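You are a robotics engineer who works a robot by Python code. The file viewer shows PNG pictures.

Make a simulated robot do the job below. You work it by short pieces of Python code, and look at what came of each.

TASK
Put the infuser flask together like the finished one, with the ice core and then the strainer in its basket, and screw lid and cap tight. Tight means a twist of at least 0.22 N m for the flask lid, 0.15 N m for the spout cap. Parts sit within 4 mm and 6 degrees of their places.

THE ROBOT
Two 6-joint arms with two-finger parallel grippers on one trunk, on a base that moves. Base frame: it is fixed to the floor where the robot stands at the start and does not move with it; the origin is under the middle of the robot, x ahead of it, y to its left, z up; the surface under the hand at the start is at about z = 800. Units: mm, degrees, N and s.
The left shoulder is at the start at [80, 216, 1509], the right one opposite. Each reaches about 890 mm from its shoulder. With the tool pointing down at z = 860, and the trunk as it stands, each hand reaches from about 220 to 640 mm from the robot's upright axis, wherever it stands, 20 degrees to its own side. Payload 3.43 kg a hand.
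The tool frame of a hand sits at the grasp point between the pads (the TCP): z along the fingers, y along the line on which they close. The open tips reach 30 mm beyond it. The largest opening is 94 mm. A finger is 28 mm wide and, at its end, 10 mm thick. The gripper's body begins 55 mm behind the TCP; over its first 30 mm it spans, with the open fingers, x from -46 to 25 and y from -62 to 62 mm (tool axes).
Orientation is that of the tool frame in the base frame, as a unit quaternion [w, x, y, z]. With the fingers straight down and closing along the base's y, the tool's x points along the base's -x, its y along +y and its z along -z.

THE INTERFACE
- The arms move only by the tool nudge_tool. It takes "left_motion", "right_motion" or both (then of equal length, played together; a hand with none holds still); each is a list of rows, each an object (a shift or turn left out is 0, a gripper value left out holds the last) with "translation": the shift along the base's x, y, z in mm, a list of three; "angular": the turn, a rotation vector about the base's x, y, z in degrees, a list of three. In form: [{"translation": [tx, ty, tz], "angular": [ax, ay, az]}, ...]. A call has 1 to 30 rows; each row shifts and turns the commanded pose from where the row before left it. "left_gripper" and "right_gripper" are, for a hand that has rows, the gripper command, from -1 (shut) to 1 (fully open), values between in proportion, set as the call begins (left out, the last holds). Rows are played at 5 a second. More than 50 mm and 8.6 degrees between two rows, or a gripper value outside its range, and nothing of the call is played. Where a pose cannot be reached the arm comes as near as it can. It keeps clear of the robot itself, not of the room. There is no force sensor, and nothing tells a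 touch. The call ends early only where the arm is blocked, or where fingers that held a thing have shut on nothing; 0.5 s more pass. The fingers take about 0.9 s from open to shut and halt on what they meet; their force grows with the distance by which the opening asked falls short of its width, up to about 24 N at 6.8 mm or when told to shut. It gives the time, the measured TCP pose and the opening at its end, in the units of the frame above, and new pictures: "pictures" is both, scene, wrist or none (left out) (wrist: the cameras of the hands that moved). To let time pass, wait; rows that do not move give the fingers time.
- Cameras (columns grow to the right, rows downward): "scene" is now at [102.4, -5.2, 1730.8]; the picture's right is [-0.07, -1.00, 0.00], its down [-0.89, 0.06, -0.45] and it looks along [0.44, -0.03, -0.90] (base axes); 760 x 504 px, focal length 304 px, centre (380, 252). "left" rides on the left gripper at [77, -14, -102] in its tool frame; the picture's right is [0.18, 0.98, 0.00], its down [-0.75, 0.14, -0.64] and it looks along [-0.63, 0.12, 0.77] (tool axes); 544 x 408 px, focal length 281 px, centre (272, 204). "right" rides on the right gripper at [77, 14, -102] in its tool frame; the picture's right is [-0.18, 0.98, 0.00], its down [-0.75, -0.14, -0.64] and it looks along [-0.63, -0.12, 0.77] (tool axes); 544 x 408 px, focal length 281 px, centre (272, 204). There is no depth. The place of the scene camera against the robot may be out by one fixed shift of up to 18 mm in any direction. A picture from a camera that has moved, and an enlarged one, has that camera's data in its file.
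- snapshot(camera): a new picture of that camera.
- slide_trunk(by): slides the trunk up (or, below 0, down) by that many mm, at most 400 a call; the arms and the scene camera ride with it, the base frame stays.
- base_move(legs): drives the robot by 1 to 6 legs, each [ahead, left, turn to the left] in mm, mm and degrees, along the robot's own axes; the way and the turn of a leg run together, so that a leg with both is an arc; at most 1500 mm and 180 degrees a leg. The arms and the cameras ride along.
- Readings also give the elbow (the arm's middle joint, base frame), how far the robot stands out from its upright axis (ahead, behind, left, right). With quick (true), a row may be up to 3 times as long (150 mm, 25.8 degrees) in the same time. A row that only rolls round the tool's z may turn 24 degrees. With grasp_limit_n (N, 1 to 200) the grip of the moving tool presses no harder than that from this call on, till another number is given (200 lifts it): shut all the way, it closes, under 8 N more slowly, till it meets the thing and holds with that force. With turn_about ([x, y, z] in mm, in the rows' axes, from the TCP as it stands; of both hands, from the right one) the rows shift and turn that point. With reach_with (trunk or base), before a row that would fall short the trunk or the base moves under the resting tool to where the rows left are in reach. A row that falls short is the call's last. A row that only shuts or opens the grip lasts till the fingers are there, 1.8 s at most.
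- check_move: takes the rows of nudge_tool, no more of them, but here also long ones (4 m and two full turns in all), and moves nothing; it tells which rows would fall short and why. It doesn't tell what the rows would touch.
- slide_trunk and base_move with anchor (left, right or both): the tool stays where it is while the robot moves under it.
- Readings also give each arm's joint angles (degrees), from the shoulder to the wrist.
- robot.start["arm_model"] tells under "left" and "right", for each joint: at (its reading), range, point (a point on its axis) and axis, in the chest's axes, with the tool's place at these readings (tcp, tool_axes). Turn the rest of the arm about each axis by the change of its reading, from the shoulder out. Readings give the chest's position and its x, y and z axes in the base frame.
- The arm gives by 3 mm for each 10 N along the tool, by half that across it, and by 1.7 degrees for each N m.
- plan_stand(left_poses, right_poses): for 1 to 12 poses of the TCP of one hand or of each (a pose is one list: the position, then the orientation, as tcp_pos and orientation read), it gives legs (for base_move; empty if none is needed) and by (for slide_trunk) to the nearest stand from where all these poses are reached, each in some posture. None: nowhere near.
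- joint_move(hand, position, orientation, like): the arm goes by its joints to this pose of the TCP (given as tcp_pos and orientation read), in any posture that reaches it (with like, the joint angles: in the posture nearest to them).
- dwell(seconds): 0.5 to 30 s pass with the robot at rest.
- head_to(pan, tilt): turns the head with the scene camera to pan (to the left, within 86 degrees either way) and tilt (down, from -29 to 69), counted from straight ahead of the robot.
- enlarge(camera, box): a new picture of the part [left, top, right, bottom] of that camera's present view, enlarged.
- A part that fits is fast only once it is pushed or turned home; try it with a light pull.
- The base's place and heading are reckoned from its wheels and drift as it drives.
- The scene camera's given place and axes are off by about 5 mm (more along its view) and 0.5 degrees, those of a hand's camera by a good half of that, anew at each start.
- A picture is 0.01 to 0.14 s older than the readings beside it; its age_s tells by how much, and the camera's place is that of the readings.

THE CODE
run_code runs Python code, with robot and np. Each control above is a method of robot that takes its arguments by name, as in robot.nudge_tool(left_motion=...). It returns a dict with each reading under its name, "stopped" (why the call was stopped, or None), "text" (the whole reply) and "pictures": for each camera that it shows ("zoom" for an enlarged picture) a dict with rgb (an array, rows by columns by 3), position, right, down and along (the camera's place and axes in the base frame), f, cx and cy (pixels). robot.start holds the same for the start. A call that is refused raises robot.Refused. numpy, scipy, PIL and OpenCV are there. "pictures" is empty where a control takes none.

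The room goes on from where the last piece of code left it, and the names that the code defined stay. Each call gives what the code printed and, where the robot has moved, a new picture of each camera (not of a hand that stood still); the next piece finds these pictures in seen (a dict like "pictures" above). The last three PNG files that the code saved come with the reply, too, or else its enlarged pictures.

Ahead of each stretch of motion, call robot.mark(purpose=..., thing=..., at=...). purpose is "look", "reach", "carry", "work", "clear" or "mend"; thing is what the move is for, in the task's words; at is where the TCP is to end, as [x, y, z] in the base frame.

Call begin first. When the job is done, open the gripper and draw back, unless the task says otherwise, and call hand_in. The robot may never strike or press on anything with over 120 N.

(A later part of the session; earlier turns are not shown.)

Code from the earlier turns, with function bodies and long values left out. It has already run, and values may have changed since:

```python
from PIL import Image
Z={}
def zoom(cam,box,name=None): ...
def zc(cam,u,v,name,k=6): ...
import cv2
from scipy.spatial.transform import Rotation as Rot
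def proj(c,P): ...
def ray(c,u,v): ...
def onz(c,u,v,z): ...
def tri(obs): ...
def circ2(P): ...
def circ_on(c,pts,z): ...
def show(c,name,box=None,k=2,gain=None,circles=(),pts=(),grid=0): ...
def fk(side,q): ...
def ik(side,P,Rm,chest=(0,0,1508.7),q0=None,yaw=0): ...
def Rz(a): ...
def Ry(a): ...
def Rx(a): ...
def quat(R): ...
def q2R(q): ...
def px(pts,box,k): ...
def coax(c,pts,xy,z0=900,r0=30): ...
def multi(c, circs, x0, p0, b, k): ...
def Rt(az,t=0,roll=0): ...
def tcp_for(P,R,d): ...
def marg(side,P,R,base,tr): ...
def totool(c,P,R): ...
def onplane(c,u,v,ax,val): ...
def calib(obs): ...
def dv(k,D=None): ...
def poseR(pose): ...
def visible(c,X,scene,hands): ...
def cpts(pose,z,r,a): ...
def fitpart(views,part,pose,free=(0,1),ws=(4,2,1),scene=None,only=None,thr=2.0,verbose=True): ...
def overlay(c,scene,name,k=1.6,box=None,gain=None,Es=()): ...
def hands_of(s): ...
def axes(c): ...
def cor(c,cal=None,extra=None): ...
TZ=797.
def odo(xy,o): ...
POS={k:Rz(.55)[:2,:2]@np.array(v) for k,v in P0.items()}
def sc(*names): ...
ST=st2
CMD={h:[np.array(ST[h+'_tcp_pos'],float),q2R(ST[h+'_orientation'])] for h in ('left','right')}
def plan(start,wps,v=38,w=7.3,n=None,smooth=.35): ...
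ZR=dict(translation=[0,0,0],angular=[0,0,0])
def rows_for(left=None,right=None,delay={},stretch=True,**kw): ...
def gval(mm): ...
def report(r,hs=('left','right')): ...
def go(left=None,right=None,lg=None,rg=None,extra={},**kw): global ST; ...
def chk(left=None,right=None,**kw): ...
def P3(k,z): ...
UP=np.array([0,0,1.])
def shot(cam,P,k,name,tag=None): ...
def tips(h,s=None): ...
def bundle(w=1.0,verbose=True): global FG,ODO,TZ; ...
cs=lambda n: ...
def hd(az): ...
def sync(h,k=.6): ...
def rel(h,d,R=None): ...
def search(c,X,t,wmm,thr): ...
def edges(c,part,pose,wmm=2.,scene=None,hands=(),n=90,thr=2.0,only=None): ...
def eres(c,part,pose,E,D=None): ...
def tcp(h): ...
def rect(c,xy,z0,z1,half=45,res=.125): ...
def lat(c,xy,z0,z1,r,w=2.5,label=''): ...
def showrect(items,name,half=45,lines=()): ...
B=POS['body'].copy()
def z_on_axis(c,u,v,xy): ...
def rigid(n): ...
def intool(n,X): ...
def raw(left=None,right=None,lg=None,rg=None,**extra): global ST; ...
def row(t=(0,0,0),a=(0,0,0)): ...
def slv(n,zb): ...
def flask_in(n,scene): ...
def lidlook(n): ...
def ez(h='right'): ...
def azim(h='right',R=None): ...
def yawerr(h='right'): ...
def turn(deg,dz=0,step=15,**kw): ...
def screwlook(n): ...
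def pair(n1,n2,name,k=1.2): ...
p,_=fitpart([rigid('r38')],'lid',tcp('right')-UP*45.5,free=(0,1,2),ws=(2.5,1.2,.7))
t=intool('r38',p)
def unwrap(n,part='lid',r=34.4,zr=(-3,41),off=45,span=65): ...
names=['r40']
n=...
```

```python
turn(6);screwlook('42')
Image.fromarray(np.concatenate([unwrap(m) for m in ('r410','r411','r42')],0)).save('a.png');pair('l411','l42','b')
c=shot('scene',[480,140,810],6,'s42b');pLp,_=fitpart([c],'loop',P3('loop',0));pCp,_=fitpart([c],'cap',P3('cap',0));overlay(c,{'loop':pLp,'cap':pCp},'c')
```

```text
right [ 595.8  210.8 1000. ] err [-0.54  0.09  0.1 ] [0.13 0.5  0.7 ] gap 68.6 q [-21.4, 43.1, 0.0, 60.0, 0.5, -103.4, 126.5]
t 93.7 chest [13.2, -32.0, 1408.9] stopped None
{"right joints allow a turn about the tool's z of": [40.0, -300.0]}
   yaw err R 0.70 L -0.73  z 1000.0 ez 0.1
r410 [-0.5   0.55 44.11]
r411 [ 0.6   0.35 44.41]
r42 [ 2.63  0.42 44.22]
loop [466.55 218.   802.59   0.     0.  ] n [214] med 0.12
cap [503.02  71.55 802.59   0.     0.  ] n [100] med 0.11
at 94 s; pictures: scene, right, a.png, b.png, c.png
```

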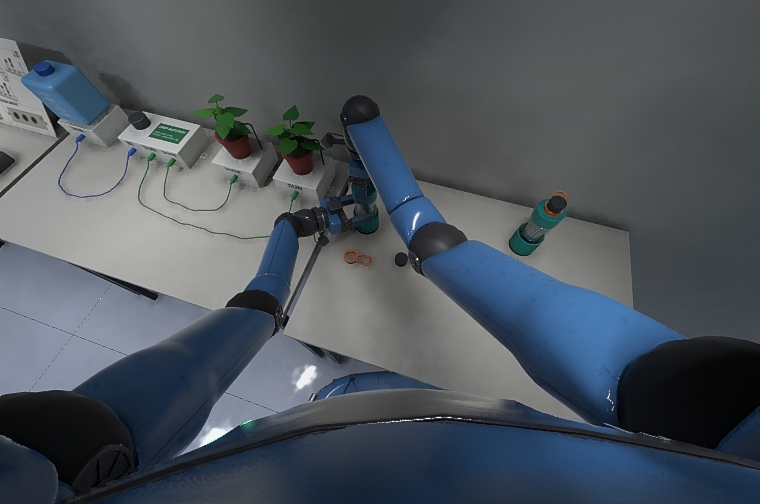

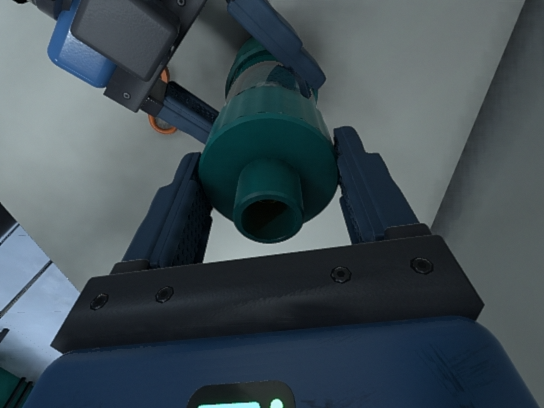

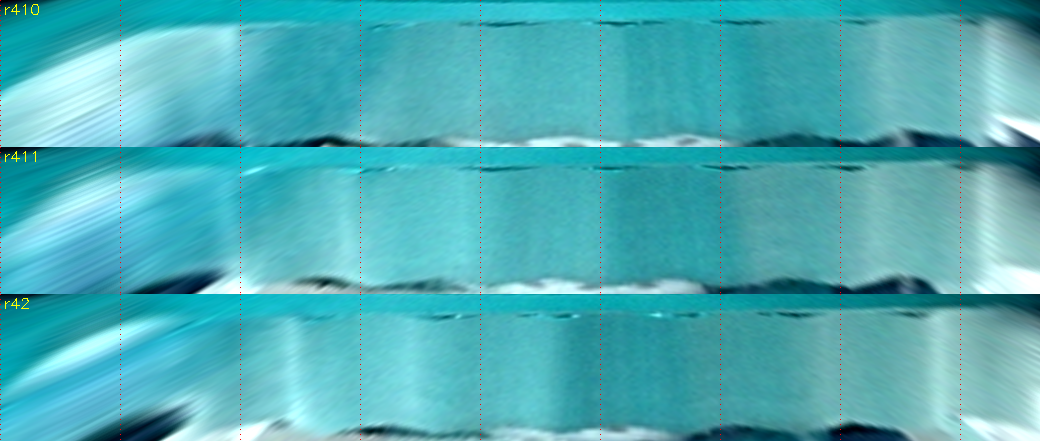

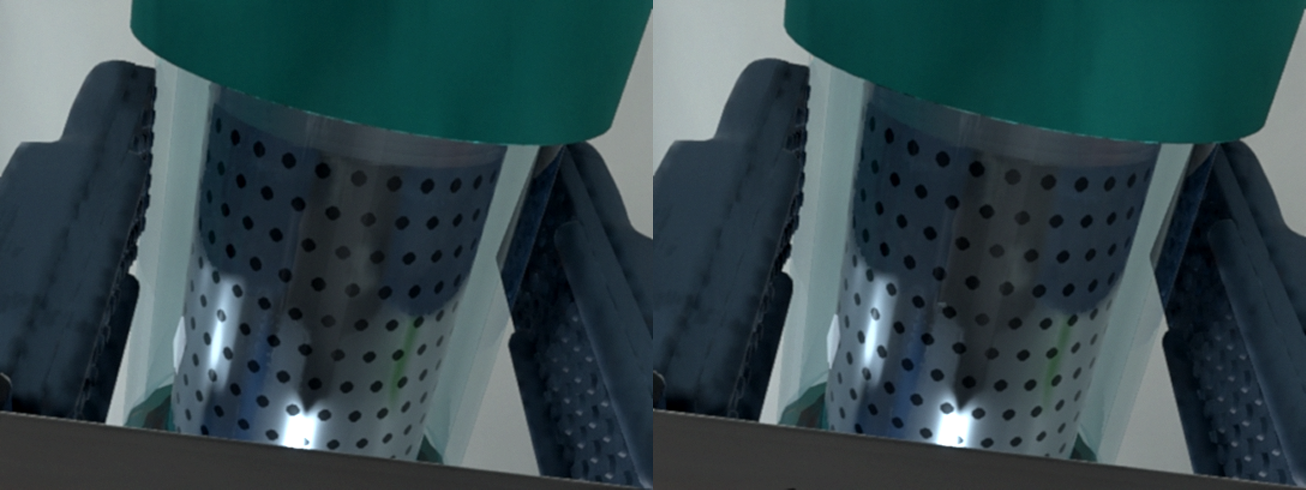

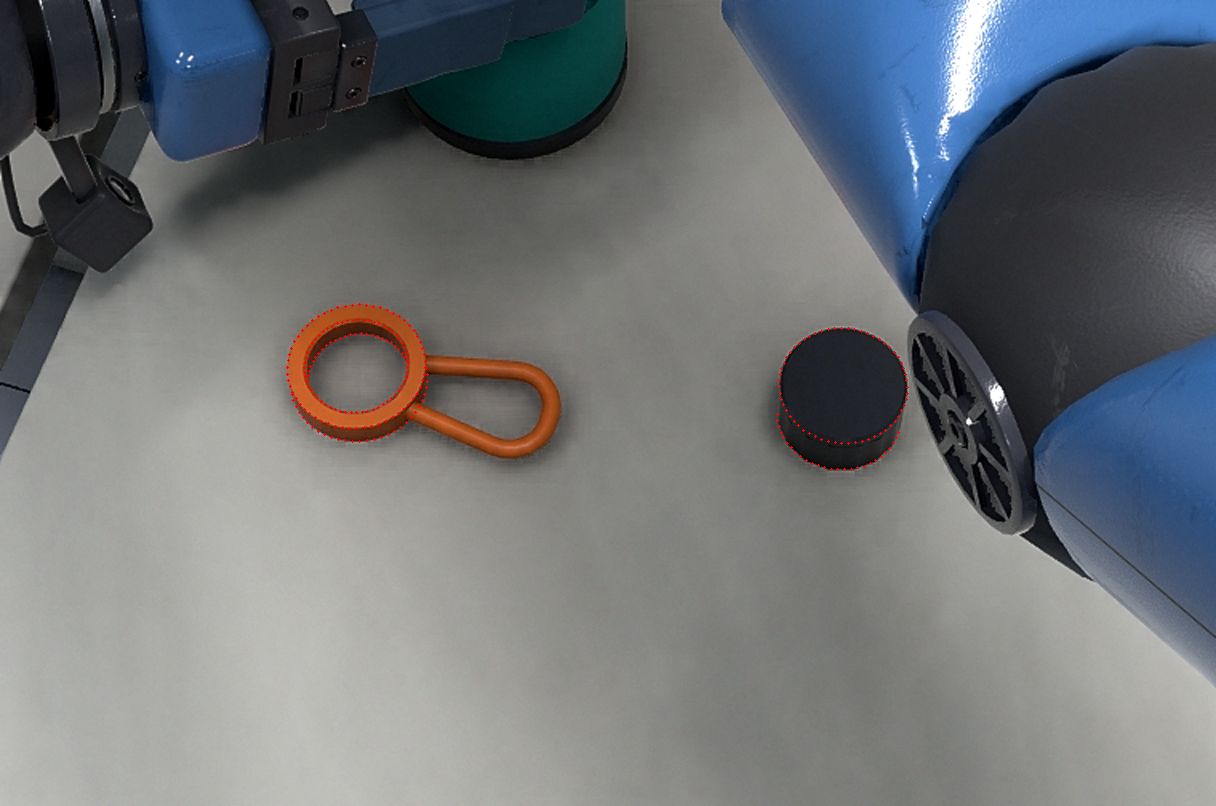

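```python
hf=onz(cs('s2_fin'),170+775/2.2,20+122/2.2,1000)[:2]-POS['fin'];hl=onz(c,551/1.6,412/1.6,TZ+5)[:2]-pLp[:2]
AZF,AZL=np.degrees(np.arctan2(hf[1],hf[0])),np.degrees(np.arctan2(hl[1],hl[0]));print(AZF,AZL)
robot.mark(purpose='clear',thing='flask lid',at=[601,165,1042])
go(right=[rel('right',[-.5,0,30]),(np.array([601,165,1042.]),Rt(-78,0))],rg=80,delay={'right':2},extra=dict(grasp_limit_n=200),v=26)
report(ST,['left']);sync('right')
RP=Rt(62,20);PPg=np.r_[pLp[:2],TZ+2.2]-5*hd(62)-RP@[14,0,30]
Rm=Rz(45)@Ry(-12)@Rz(-45)@Rt(-5,0)
wr=[(np.array([510,118,990.]),Rm),(np.array([450,185,900.]),RP),(PPg-RP[:,2]*20,RP)]
chk(right=wr+[(PPg,RP)],w=8.2)
```

```text
-19.915719733354393 -84.25050318587917
right [ 600.1  164.9 1041.5] err [-0.9 -0.1 -0.5] [0.07 0.09 0.02] gap 79.6 q [-17.8, 39.5, 0.0, 74.4, 0.0, -114.0, 118.4]
t 95.9 chest [13.6, -31.8, 1408.9] stopped None
{"right joints allow a turn about the tool's z of": [50.0, -290.0]}
left [581.3 226.4 899.9] err [ 0.34  0.67 -0.6 ] [-0.19  0.12 -0.12] gap 65.1 q [-1.1, 24.8, 0.0, 43.2, 87.1, -64.0, -108.6]
t 95.9 chest [13.6, -31.8, 1408.9] stopped None
{"right joints allow a turn about the tool's z of": [50.0, -290.0]}
rows [21]
every row is in reach
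at 96 s; pictures: scene, right
```

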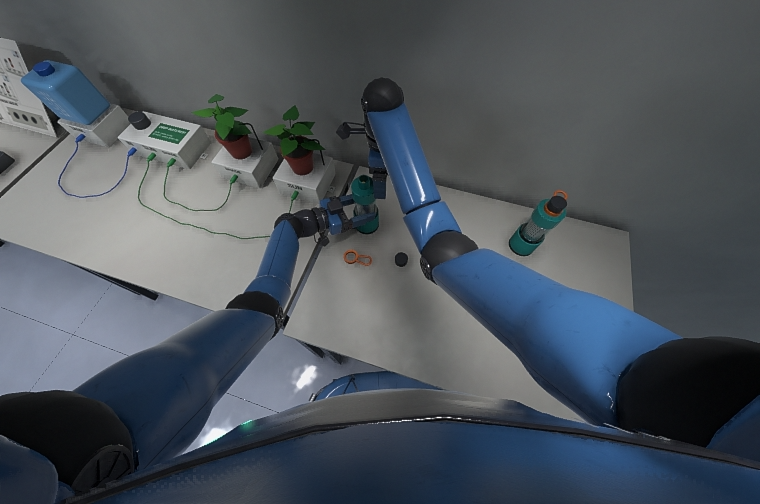

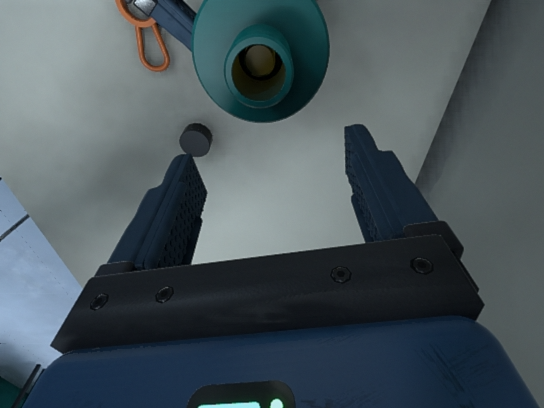

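```python
def boxpts(x,y,z,n=4): return np.stack(np.meshgrid(np.linspace(*x,n),np.linspace(*y,n),np.linspace(*z,n+2)),-1).reshape(-1,3)
def handpts(g,h='right'):
    s=1 if h=='right' else -1
    return np.concatenate([boxpts((-14,14),(g/2,g/2+13),(-55,30)),boxpts((-14,14),(-g/2-13,-g/2),(-55,30)),boxpts((-25,25),(-max(48,g/2+15),max(48,g/2+15)),(-105,-55),6),boxpts((-46,-25),(-18,18),(-95,-55)),boxpts((62,105),(s*14-18,s*14+22),(-135,-90))])
def boxdist(q,x,y,z):
    lo=np.array([x[0],y[0],z[0]]);hi=np.array([x[1],y[1],z[1]]);return np.linalg.norm(np.maximum(0,np.maximum(lo-q,q-hi)),axis=1).min()
def sweep(rows,g,h='right',extra=None,stack=((800,873,38),(800,995,35),(800,1021,15.2))):
    P,R=CMD[h][0].copy(),CMD[h][1].copy();H=handpts(g,h);out=[];out2=[]
    if extra is not None: H=np.r_[H,extra]
    for w in rows:
        m=m2=1e9
        for _ in range(3):
            P=P+np.array(w['translation'])/3;R=Rot.from_rotvec(np.radians(w['angular'])/3).as_matrix()@R;X=H@R.T+P;rr=np.linalg.norm(X[:,:2]-[594,211.5],axis=1)
            m=min(m,min(np.hypot(np.maximum(rr-r,0),np.maximum(X[:,2]-z1,0)).min() for z0,z1,r in stack))
            q=(X-CMD['left'][0])@CMD['left'][1]
            m2=min(m2,boxdist(q,(-14,14),(-46,46),(-55,30)),boxdist(q,(-25,25),(-48,48),(-105,-55)),boxdist(q,(-46,-25),(-18,18),(-95,-55)),boxdist(q,(62,105),(-36,6),(-135,-90)),boxdist(q,(-42,42),(-42,42),(-245,-105)))
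        out.append(round(m));out2.append(round(m2))
    print('to flask',out,'\nto left hand',out2);return min(out),min(out2)
Rm1=Rz(45)@Ry(-7)@Rz(-45)@Rt(-45,0);Rm=Rz(50)@Ry(-14)@Rz(-50)@Rt(5,0)
wr=[(np.array([575,108,1022.]),Rm1),(np.array([492,118,965.]),Rm),(np.array([450,185,895.]),RP),(PPg-RP[:,2]*18,RP)]
a,_=rows_for(right=wr,w=8.2);t=robot.check_move(**a)['text'];print(t);m=sweep(rows_for(right=wr+[(PPg,RP)],w=8.2)[0]['right_motion'],66)
if 'every row' in t and min(m)>10:
    robot.mark(purpose='reach',thing='carry loop',at=PPg.round(1).tolist())
    go(right=wr,rg=58,w=8.2)
    shot('right',P3('loop',5),2.2,'r43');a=rigid('r43');p,_=fitpart([a],'loop',pLp,free=(0,1,2),ws=(4,2,1,.6));fitpart([a],'loop',pLp,ws=(4,2,1,.6));overlay(a,{'loop':p},'a');pLr=p
    c=shot('scene',np.r_[B,950],6,'s43');pl,_=fitpart([c],'lid',np.r_[B,955],free=(0,1,2),ws=(2,1,.6));fitpart([c],'lid',np.r_[B,954.8],ws=(2,1,.6));fitpart([c],'body',P3('body',0),only=[0],ws=(2,1));overlay(c,{'lid':pl},'b')
```

```text
every row is in reach
to flask [18, 16, 16, 17, 19, 20, 21, 26, 29, 36, 48, 61, 71, 70, 71, 70, 63, 58, 50, 41, 39] 
to left hand [96, 99, 99, 97, 93, 83, 72, 64, 59, 54, 53, 51, 48, 48, 50, 53, 52, 45, 34, 16, 12]
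right [462.4 212.  854.2] err [-0.28  1.29 -0.48] [-0.06 -0.17 -0.2 ] gap 57.4 q [-31.1, 12.9, 0.0, 80.8, 2.7, -73.8, -8.5]
t 100.4 chest [13.5, -31.9, 1408.9] stopped None
{"right joints allow a turn about the tool's z of": [180.0, -160.0]}
loop [468.22 216.36 802.47   0.     0.  ] n [203] med 0.08
loop [468.16 216.28 802.59   0.     0.  ] n [203] med 0.07
lid [592.28 211.19 955.59   0.     0.  ] n [330] med 0.11
lid [592.88 211.45 954.8    0.     0.  ] n [330] med 0.11
body [586.73 208.76 802.59   0.     0.  ] n [1] med 0.0
at 100 s; pictures: scene, right, a.png, b.png
```

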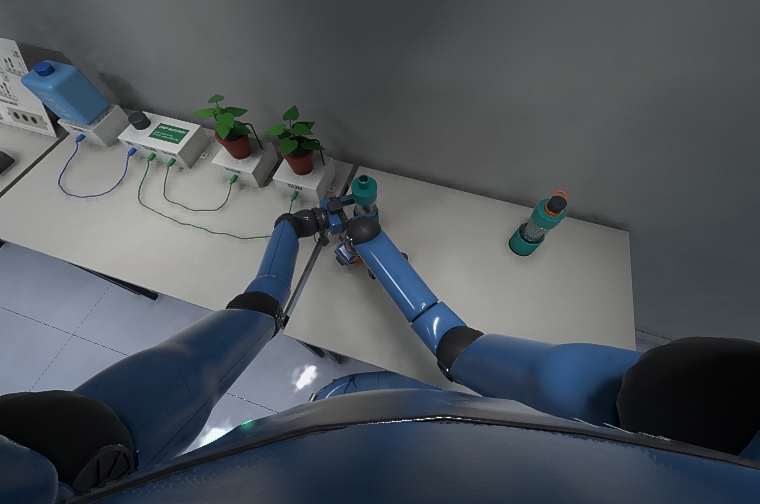

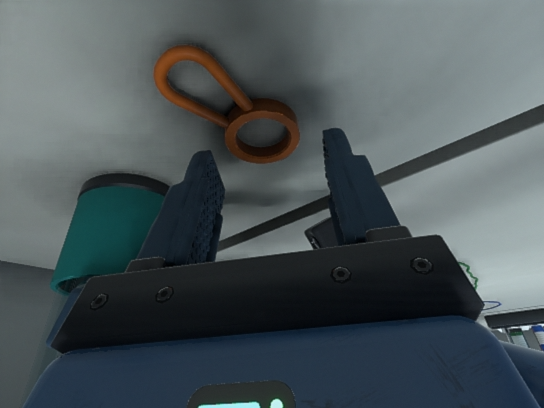

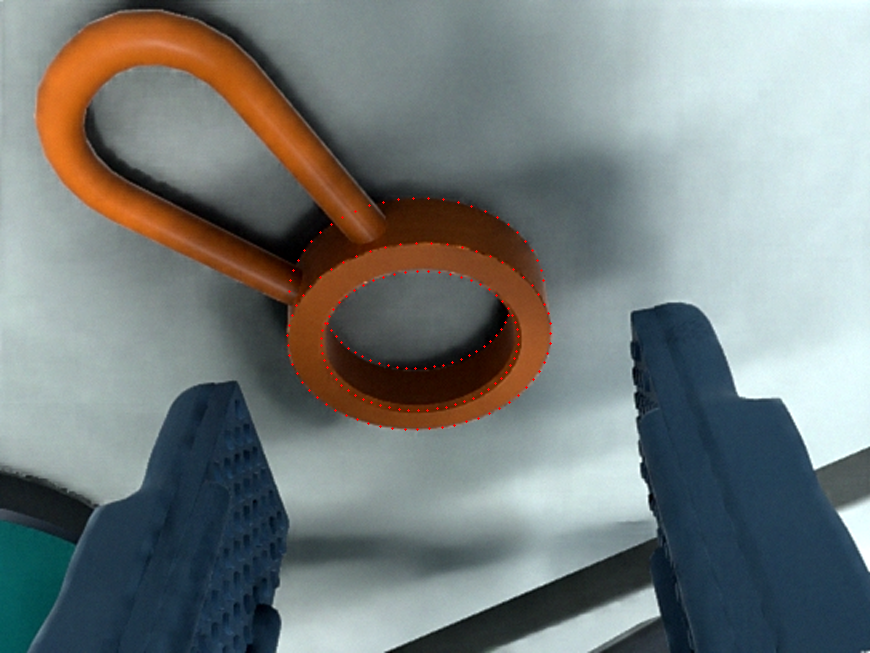

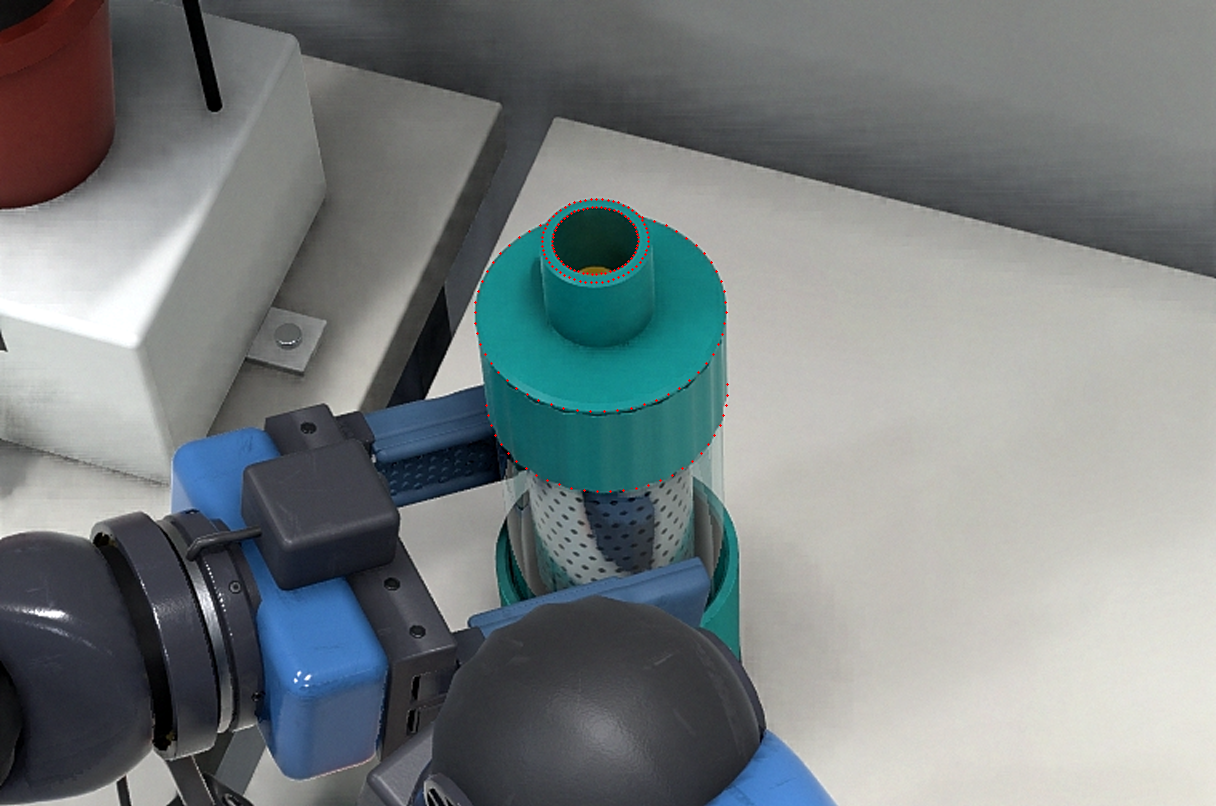

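```python
Pg=pLr[:3]+UP*2.0-5*hd(62)-RP@[14,0,30];d=Pg-tcp('right');d[:2]+=.4*(tcp('right')-CMD['right'][0])[:2]
go(right=[rel('right',d)],v=12)
shot('right',P3('loop',5),2.2,'r44');p,_=fitpart([rigid('r44')],'loop',pLr,free=(0,1,2),ws=(3,1.5,.6));t=intool('r44',p[:3]+UP*5);print(t)
cz=(tcp('right')+RP@[14,0,30])[2]-p[2];print('corner above table',cz)
if abs(t[1])<2.5 and .3<cz<4:
    raw(right=[row(RP[:,1]*t[1]*.7+UP*min(0,2.2-cz))]+[ZR]*3,rg=0)
    shot('right',P3('loop',5),2.2,'r45');a=rigid('r45');p,_=fitpart([a],'loop',p,free=(0,1,2),ws=(2,1,.6));TP=intool('r45',p);print(TP);fitpart([a],'loop',p,free=(0,1,2,3,4),ws=(1,.6));overlay(a,{'loop':p},'a')
    RP2=Rt(62+AZF-AZL,20);SP=np.array([594.8,211.8]);PPh=np.r_[SP,1021.5+6]-RP2@TP
    wr=[(np.array([450,185,895.]),RP),(np.array([478,165,1020.]),Rt(85,20)),(PPh+[-50,-28,10],Rt(112,20)),(PPh+[-8,-5,5],RP2),(PPh,RP2)]
    a,_=rows_for(right=wr,w=8.2);print(robot.check_move(**a)['text'])
    lp=np.r_[cpts([0,0,0],0,22,np.linspace(0,6.28,12)),[66*hd(AZL),55*hd(AZL+18),55*hd(AZL-18)]]@RP+TP
    sweep(a['right_motion'],44,extra=lp)
```

```text
right [469.1 213.6 838.9] err [ 1.7  -0.13  0.97] [-0.16 -0.23 -0.22] gap 57.4 q [-30.7, 13.9, 0.0, 76.5, 2.9, -70.6, -9.0]
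t 101.3 chest [13.6, -31.9, 1408.9] stopped None
{"right joints allow a turn about the tool's z of": [180.0, -160.0]}
loop [469.86 216.17 802.98   0.     0.  ] n [199] med 0.09
[ 8.09  0.69 29.95]
corner above table 2.9398498720233874
right [466.6 213.5 836.3] err [-0.38 -0.46 -0.89] [-0.16 -0.23 -0.22] gap 42.0 q [-30.8, 13.9, 0.0, 76.2, 2.9, -70.3, -8.9]
t 102.9 chest [13.6, -31.9, 1408.9] stopped None
{"right joints allow a turn about the tool's z of": [180.0, -160.0]}
loop [467.43 215.72 802.2    0.     0.  ] n [161] med 0.11
[ 9.43  0.48 32.85]
loop [468.2  216.69 801.16   0.65  -0.77] n [162] med 0.08
every row is in reach
to flask [48, 53, 61, 59, 53, 45, 33, 28, 18, 14, 10, 9] 
to left hand [14, 24, 40, 37, 39, 52, 67, 74, 79, 85, 84, 82]
at 103 s; pictures: scene, right, a.png
```

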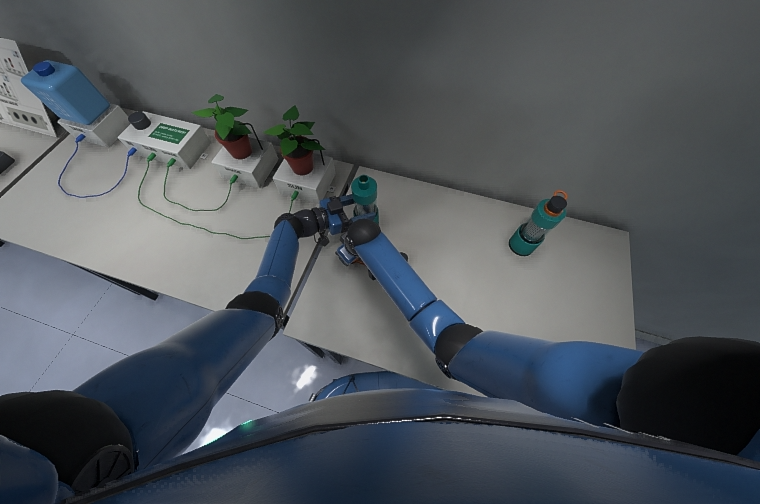

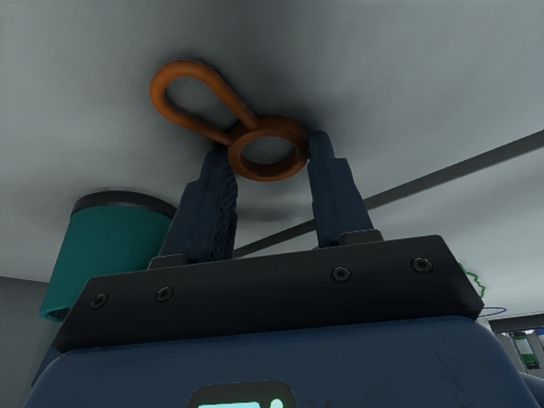

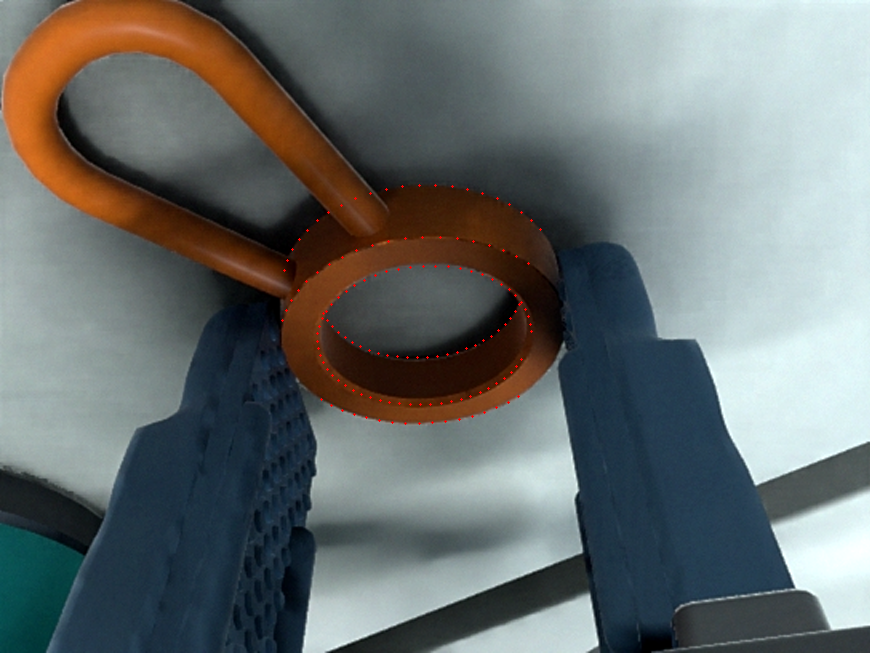

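```python
robot.mark(purpose='carry',thing='carry loop',at=(PPh-UP*32).round(1).tolist())
go(right=wr,w=8.2,v=34)
def looplook(n):
    X=tcp('right')+q2R(ST['right_orientation'])@TP
    shot('right',X-UP*12,1.8,'r'+n);c=shot('scene',np.r_[B,1005],6,'s'+n);a=rigid('r'+n)
    p,E=fitpart([a],'loop',X,free=(0,1,2),ws=(1.5,.7));print('loop tool',intool('r'+n,p))
    pl,E2=fitpart([a],'lid',np.r_[SP,956],free=(0,1,2),ws=(3,1.5,.7),scene={'loop':p});print('right cam: spout - loop',pl[:3]-p[:3])
    overlay(a,{'loop':p,'lid':pl},'b',Es=E+E2)
    pl2,_=fitpart([c],'lid',np.r_[B,954.8],ws=(1.5,.7),scene={'loop':X});p2,_=fitpart([c],'loop',pl2[:3]+p[:3]-pl[:3],ws=(2,1,.7));print('scene: spout - loop',pl2[:3]-p2[:3])
    showrect([(a,pl[:2],950,1060),(c,B,950,1060)],'a',half=45,lines=(15.1,21.4))
    return pl[:3]-p[:3],pl2[:3]-p2[:3]
d1,d2=looplook('46')
```

```text
right [ 595.9  211.3 1061.9] err [-0.69  1.12  0.31] [ 0.15 -0.3  -0.25] gap 42.0 q [-14.7, 43.7, 0.0, 67.9, 21.2, -109.7, -81.4]
t 105.9 chest [13.6, -31.9, 1408.9] stopped None
{"right joints allow a turn about the tool's z of": [250.0, -90.0]}
loop [ 594.23  213.18 1027.65    0.      0.  ] n [163] med 0.21
loop tool [ 9.33  0.44 33.05]
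lid [595.92 210.   955.44   0.     0.  ] n [208] med 0.14
right cam: spout - loop [  1.69  -3.18 -72.21]
lid [592.88 211.44 954.8    0.     0.  ] n [140] med 0.11
loop [ 591.15  215.14 1027.01    0.      0.  ] n [56] med 0.1
scene: spout - loop [  1.73  -3.7  -72.21]
at 106 s; pictures: scene, right, b.png, a.png
```

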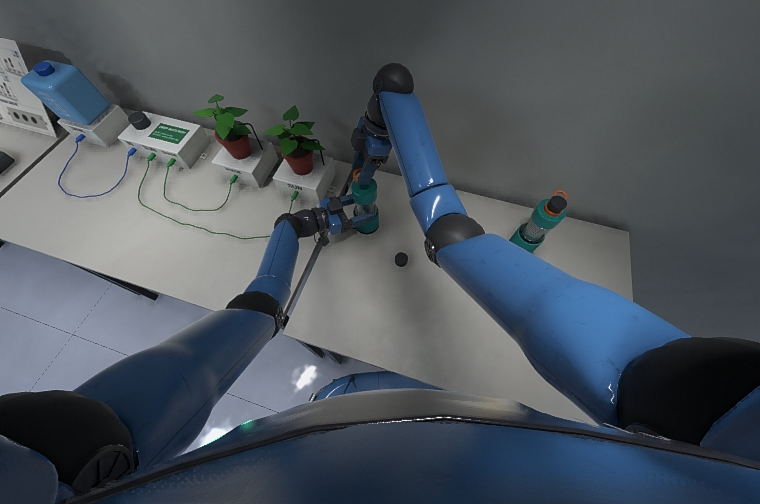

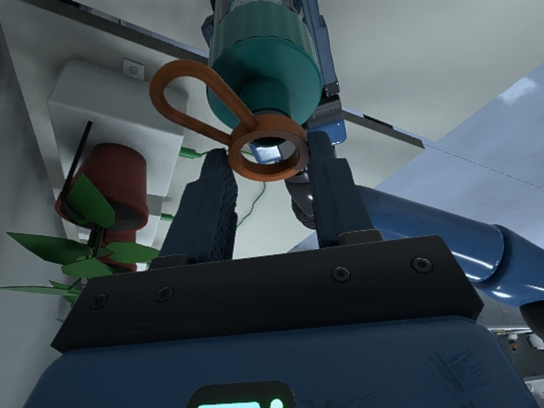

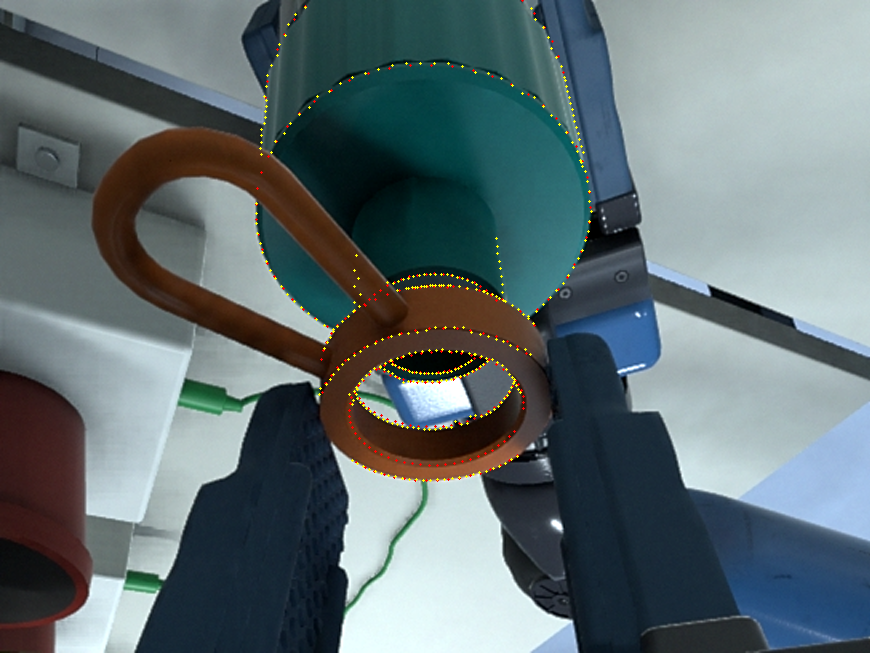

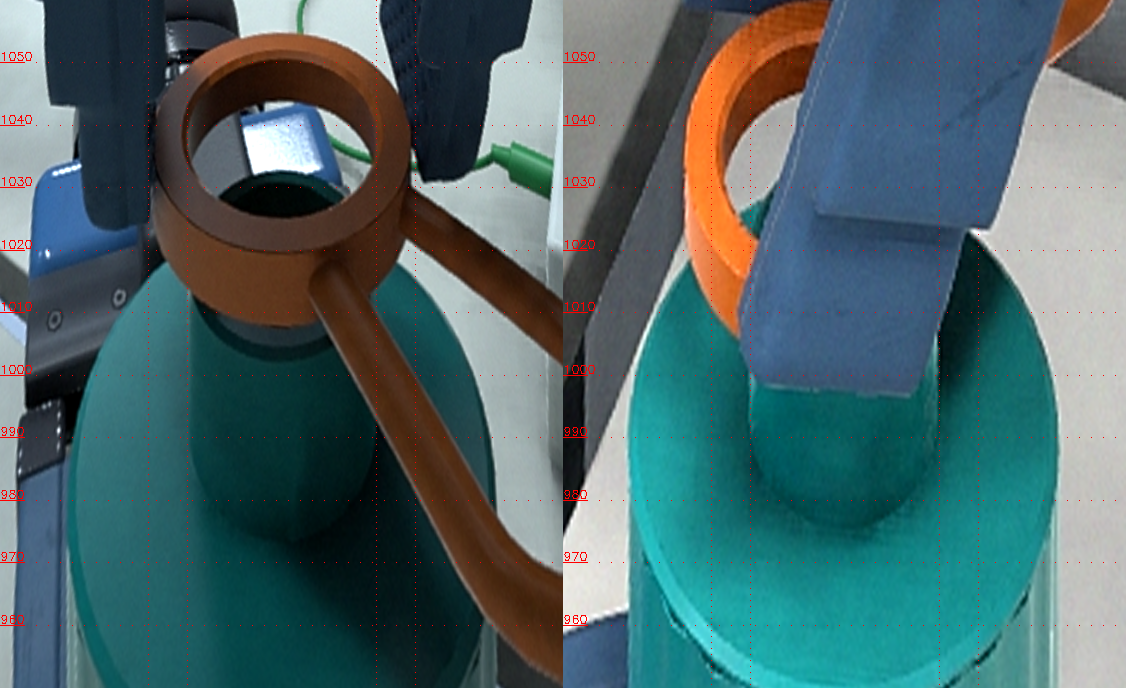

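```python
raw(right=[row([.9,-1.9,-2]),row([.45,-1,-2])])
d1,d2=looplook('47')
```

```text
right [ 598.2  209.9 1057.5] err [ 0.26  2.62 -0.09] [ 0.15 -0.3  -0.25] gap 42.0 q [-14.4, 43.4, 0.0, 67.7, 21.1, -109.3, -81.7]
t 106.6 chest [13.7, -31.9, 1408.9] stopped None
{"right joints allow a turn about the tool's z of": [250.0, -90.0]}
loop [ 596.54  211.68 1023.31    0.      0.  ] n [163] med 0.19
loop tool [ 9.39  0.49 32.97]
lid [596.72 211.14 955.31   0.     0.  ] n [191] med 0.1
right cam: spout - loop [  0.18  -0.54 -67.99]
lid [592.81 211.47 954.8    0.     0.  ] n [136] med 0.11
loop [ 592.33  212.47 1022.79    0.      0.  ] n [55] med 0.1
scene: spout - loop [  0.49  -1.   -67.99]
at 107 s; pictures: scene, right, b.png, a.png
```

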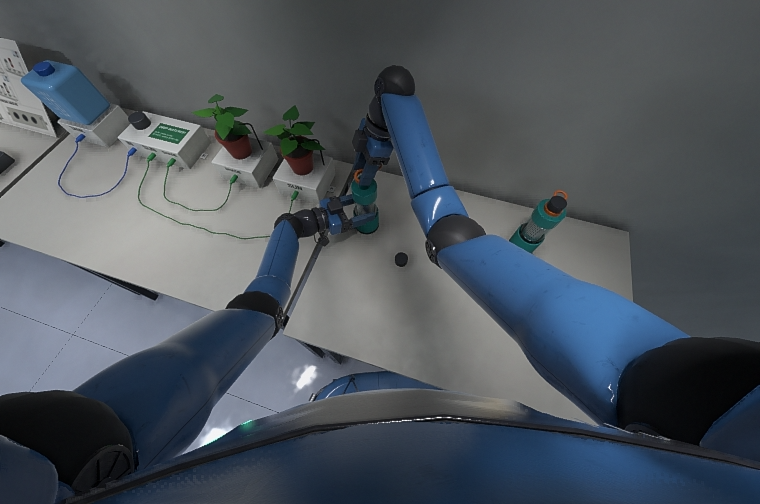

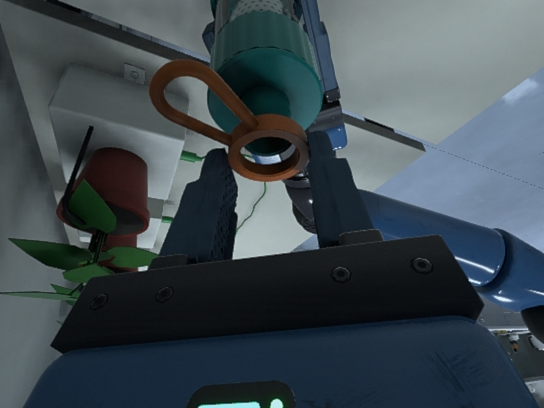

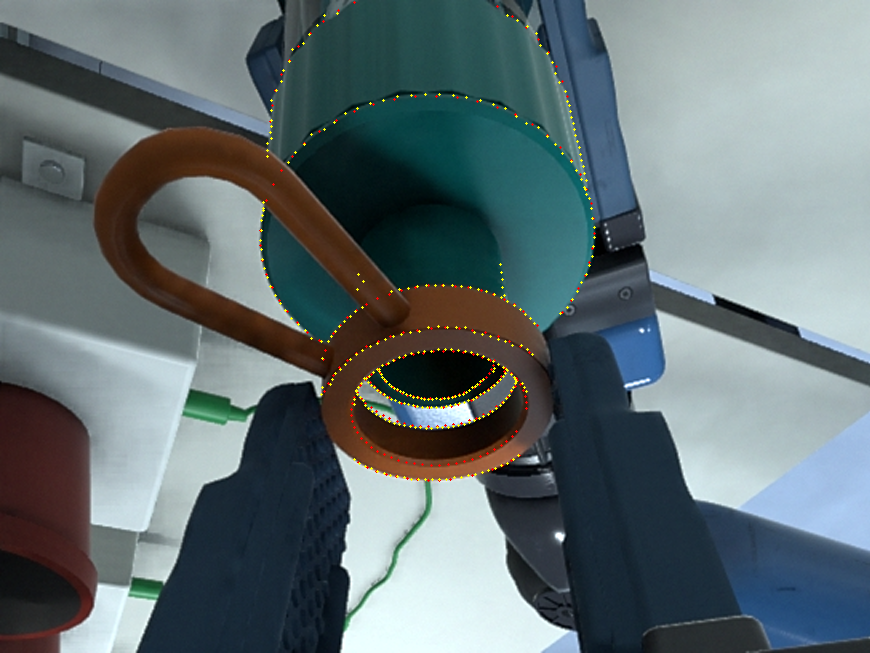

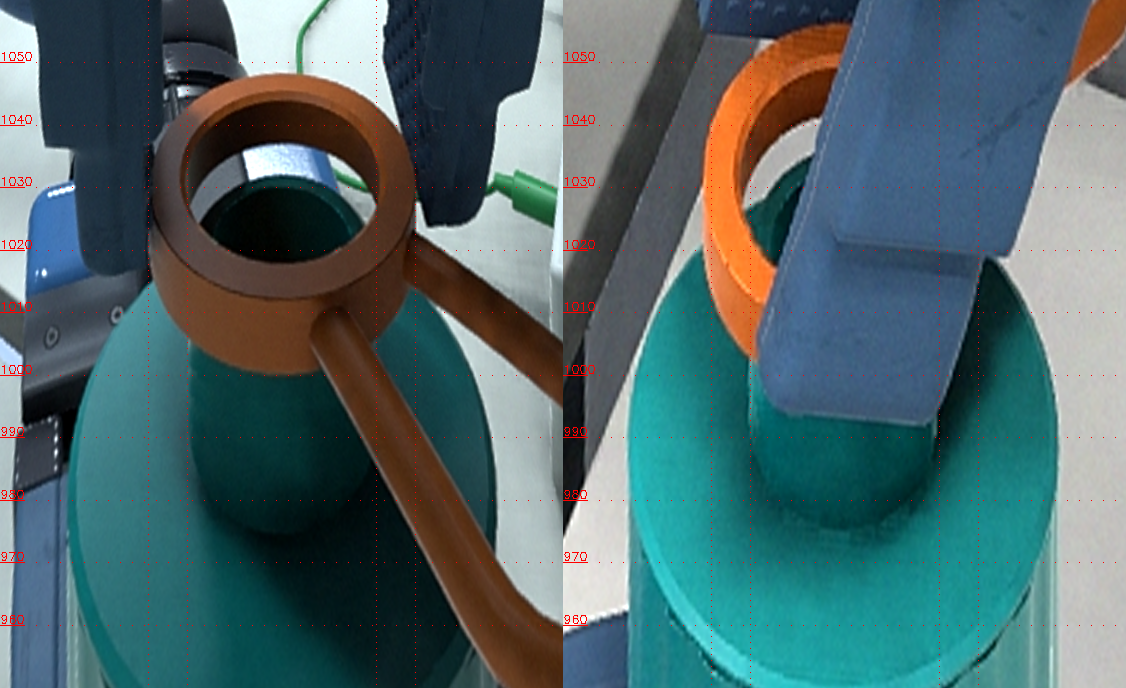

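```python
raw(right=[row([.3,-.65,-1.5]),row([0,0,-2.5]),row([0,0,-3])])
d1,d2=looplook('48');print(ez())
if ez()<1.8 and -d1[2]<62.2:
    go(right=[rel('right',[0,0,d1[2]+39.3])],v=7)
    d1,d2=looplook('49');print(ez())
```

```text
right [ 597.2  208.1 1050.2] err [-1.04  1.47 -0.39] [ 0.04 -0.25 -0.23] gap 42.0 q [-14.3, 43.0, 0.0, 67.2, 21.0, -108.5, -82.2]
t 107.5 chest [13.6, -31.8, 1408.9] stopped None
{"right joints allow a turn about the tool's z of": [250.0, -90.0]}
loop [ 595.75  209.23 1016.64    0.      0.  ] n [150] med 0.13
loop tool [ 9.75  0.64 32.15]
lid [595.73 210.71 955.61   0.     0.  ] n [259] med 0.1
right cam: spout - loop [ -0.02   1.48 -61.04]
lid [592.92 211.55 954.8    0.     0.  ] n [157] med 0.11
loop [ 592.31  210.61 1015.84    0.      0.  ] n [53] med 0.12
scene: spout - loop [  0.61   0.93 -61.04]
-0.39273956177157743
right [ 597.8  208.7 1028.2] err [-0.44  2.07 -0.66] [ 0.15 -0.3  -0.25] gap 42.0 q [-14.3, 42.1, 0.0, 64.9, 20.7, -105.5, -83.4]
t 108.7 chest [13.6, -31.8, 1408.9] stopped None
{"right joints allow a turn about the tool's z of": [250.0, -80.0]}
loop [596.21 210.13 994.31   0.     0.  ] n [90] med 0.13
loop tool [ 9.59  0.64 32.57]
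lid [596.18 211.31 954.87   0.     0.  ] n [290] med 0.11
right cam: spout - loop [ -0.03   1.18 -39.44]
lid [592.89 211.68 954.8    0.     0.  ] n [200] med 0.18
loop [592.31 211.17 994.24   0.     0.  ] n [51] med 0.1
scene: spout - loop [  0.59   0.51 -39.44]
-0.6569257122296221
at 109 s; pictures: scene, right, b.png, a.png
```

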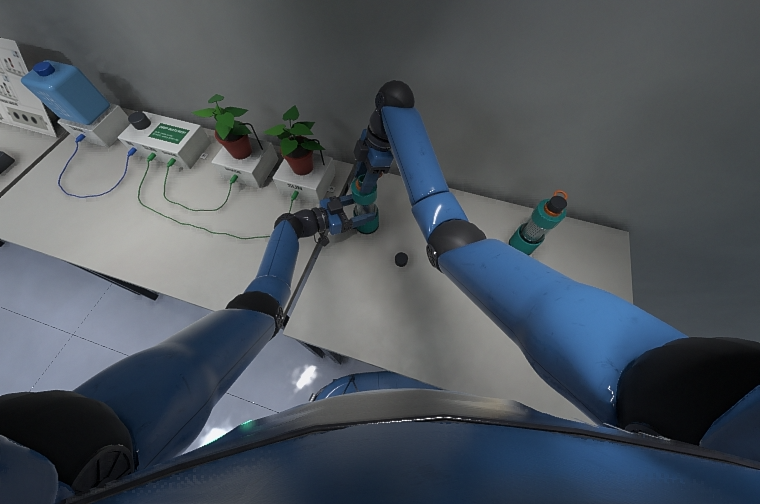

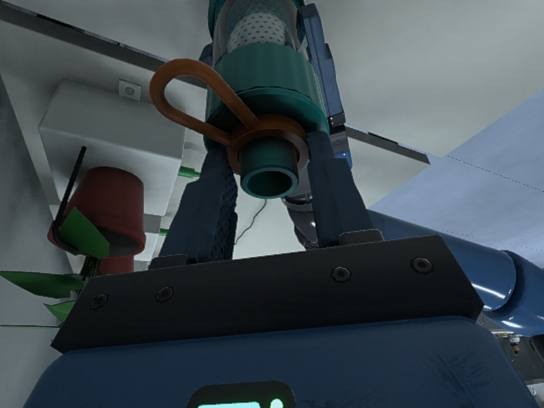

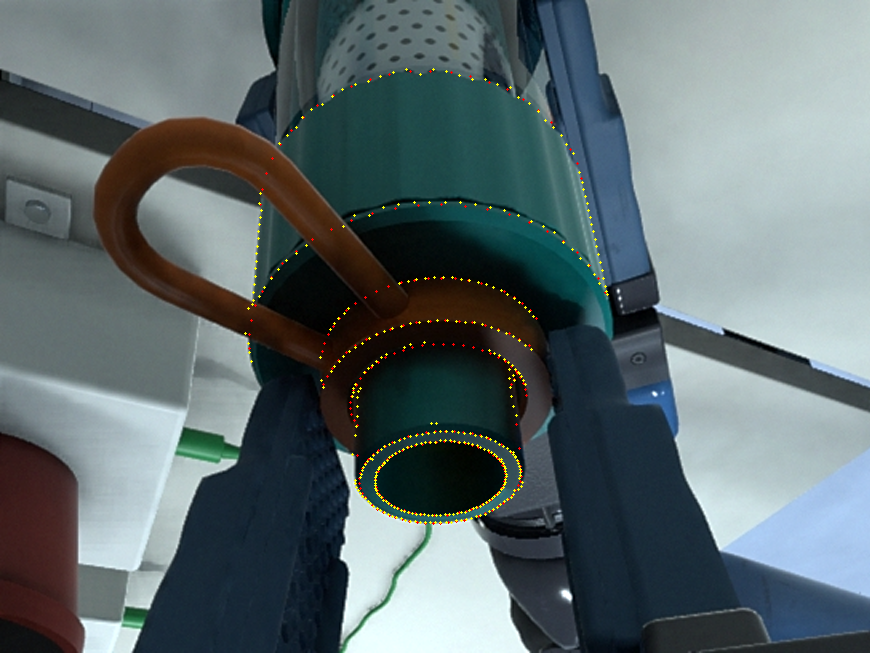

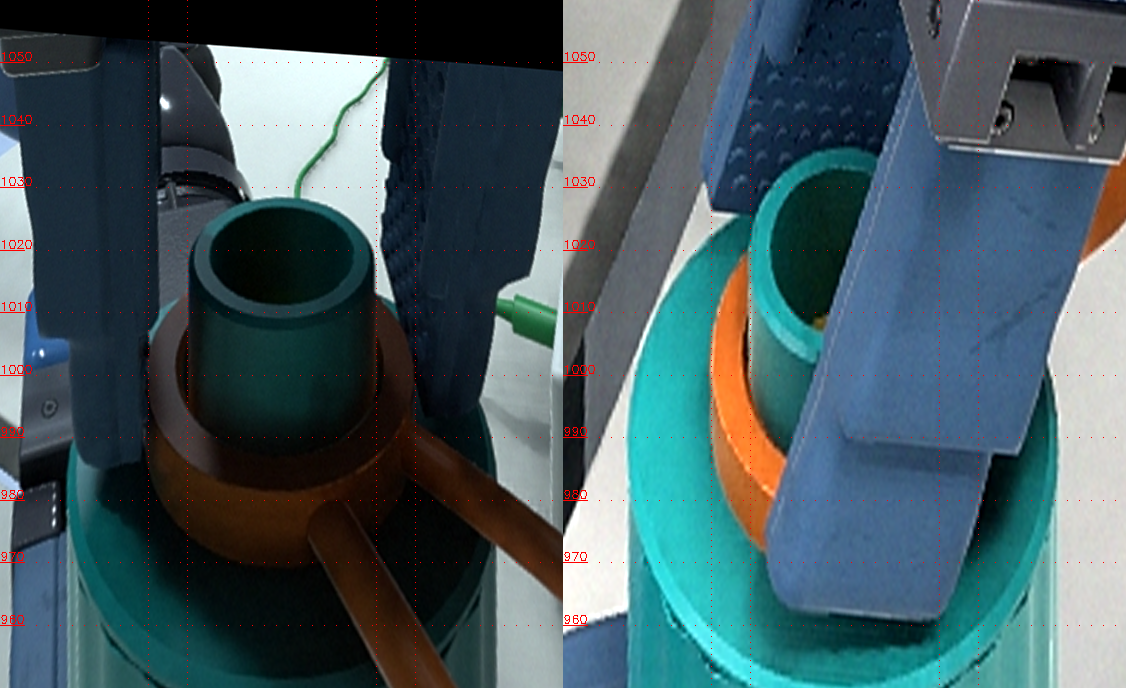

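```python
raw(right=[row([0,.3,-.9])])
robot.mark(purpose='clear',thing='carry loop',at=(CMD['right'][0]+[8,-11,34]).round(1).tolist())
go(right=[rel('right',[8,-11,34])],rg=56,delay={'right':3})
shot('right',np.r_[B,1000],1.8,'r50');a=rigid('r50')
pl,_=fitpart([a],'lid',np.r_[596,211,955.3],free=(0,1,2),ws=(3,1.5,.7),scene={'loop':np.r_[596,211,994]});p,_=fitpart([a],'loop',pl[:3]+UP*38.5,free=(0,1,2),ws=(1.5,.7),scene={'lid':pl});print('loop - lid',p[:3]-pl[:3]);overlay(a,{'loop':p,'lid':pl},'b')
sync('right')
RC=Rt(190,0);PCg=np.r_[pCp[:2]+[1.2,-.8],TZ+6+30]
Rm=Rz(45)@Ry(-8)@Rz(-45)@Rt(145,10)
wr=[(np.array([572,110,1035.]),Rm),(PCg+[5,0,70],Rt(186,0)),(PCg+UP*20,RC)]
a,_=rows_for(right=wr,w=8.2);t=robot.check_move(**a)['text'];print(t);m=sweep(a['right_motion'],56)
if 'every row' in t and min(m)>10:
    robot.mark(purpose='reach',thing='spout cap',at=PCg.round(1).tolist())
    go(right=wr,w=8.2)
    shot('right',P3('cap',10),3,'r51');a=rigid('r51');pC,E=fitpart([a],'cap',pCp,free=(0,1),ws=(4,2,1,.6));print(intool('r51',pC));p,E=fitpart([a],'cap',pC,free=(0,1,2),ws=(1,.6));print(intool('r51',p));overlay(a,{'cap':pC},'a',Es=E,gain=2.5)
```

```text
right [ 597.8  208.6 1028.1] err [-0.44  1.67  0.14] [ 0.15 -0.3  -0.25] gap 42.0 q [-14.3, 42.1, 0.0, 64.8, 20.6, -105.3, -83.4]
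t 109.1 chest [13.5, -31.9, 1408.9] stopped None
{"right joints allow a turn about the tool's z of": [250.0, -80.0]}
right [ 605.8  197.4 1061.1] err [-0.44  1.47 -0.86] [-0.01 -0.35 -0.24] gap 56.1 q [-13.0, 43.5, 0.0, 68.3, 21.2, -110.4, -82.8]
t 111.1 chest [13.7, -31.9, 1408.9] stopped None
{"right joints allow a turn about the tool's z of": [250.0, -90.0]}
lid [595.86 210.45 954.81   0.     0.  ] n [324] med 0.1
loop [596.   209.79 993.29   0.     0.  ] n [136] med 0.16
loop - lid [ 0.14 -0.65 38.48]
right hand would fall short: row 3 (row 3: joint 5 at its end (1 is at the shoulder); short by 9.0 mm and 2.0 degrees; another posture of the arm reaches the last pose; with reach_with the robot looks for a place from which the rows are in reach)
to flask [13, 6, 5, 21, 29, 43, 54, 59, 68, 77, 80] 
to left hand [99, 103, 105, 96, 74, 58, 53, 55, 68, 71, 70]
at 111 s; pictures: scene, right, b.png
```

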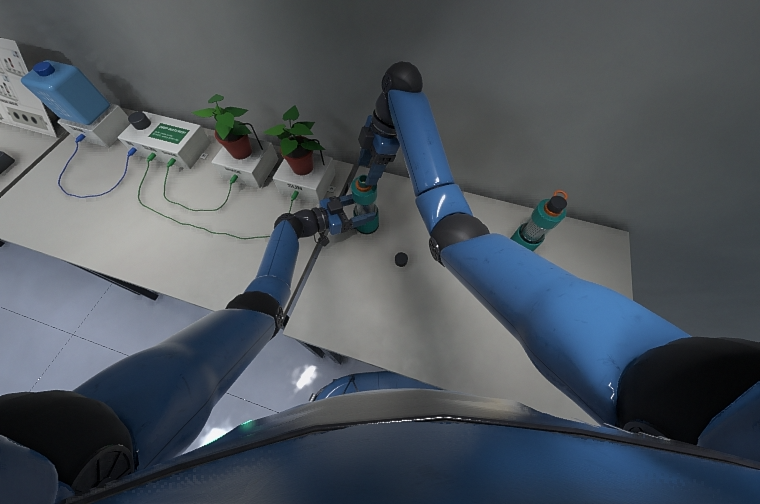

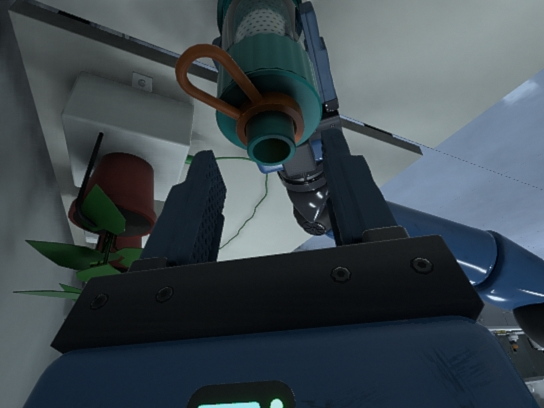

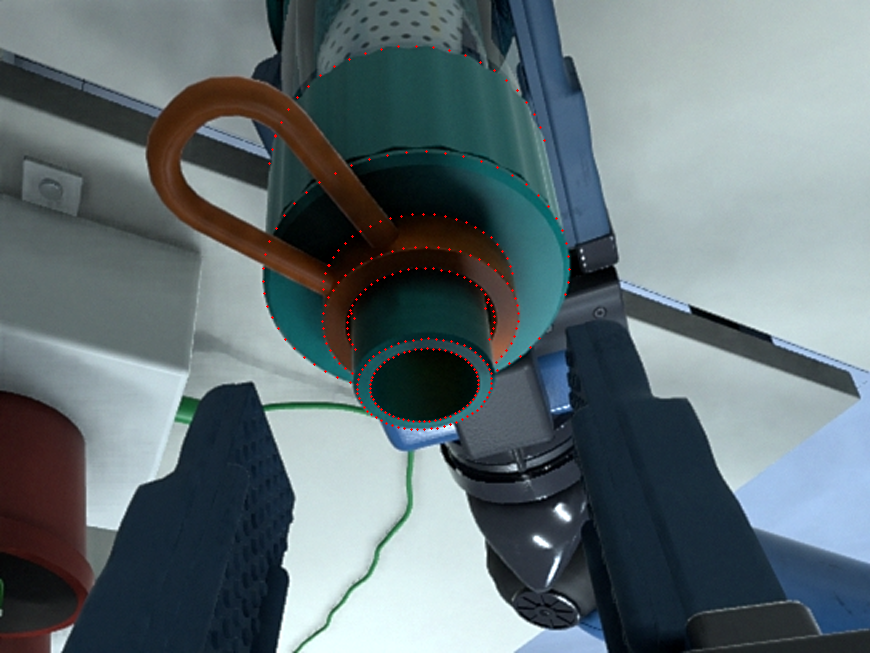

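```python
Rm=Rz(45)@Ry(-5)@Rz(-45)@Rt(140,14)
wr=[(np.array([622,115,1040.]),Rm),(PCg+[8,0,65],Rt(186,0)),(PCg+UP*20,RC)]
a,_=rows_for(right=wr,w=8.2);t=robot.check_move(**a)['text'];print(t);m=sweep(a['right_motion'],56,stack=((800,873,38),(800,995,35),(800,1021,15.2)))
m2=sweep(a['right_motion'][:4],56,stack=((800,1003,67),))
if 'every row' in t and min(m)>8 and min(m2)>8:
    robot.mark(purpose='reach',thing='spout cap',at=PCg.round(1).tolist())
    go(right=wr,w=8.2)
    shot('right',P3('cap',10),3,'r51');a=rigid('r51');pC,E=fitpart([a],'cap',pCp,free=(0,1),ws=(4,2,1,.6));print(intool('r51',pC));p,E=fitpart([a],'cap',pC,free=(0,1,2),ws=(1,.6));print(intool('r51',p));overlay(a,{'cap':pC},'a',Es=E,gain=2.5)
```

```text
every row is in reach
to flask [17, 14, 28, 24, 25, 33, 47, 53, 63, 75, 79] 
to left hand [100, 109, 117, 96, 70, 51, 46, 48, 62, 70, 70]
to flask [22, 16, 11, 0] 
to left hand [100, 109, 117, 96]
at 111 s; pictures: scene
```

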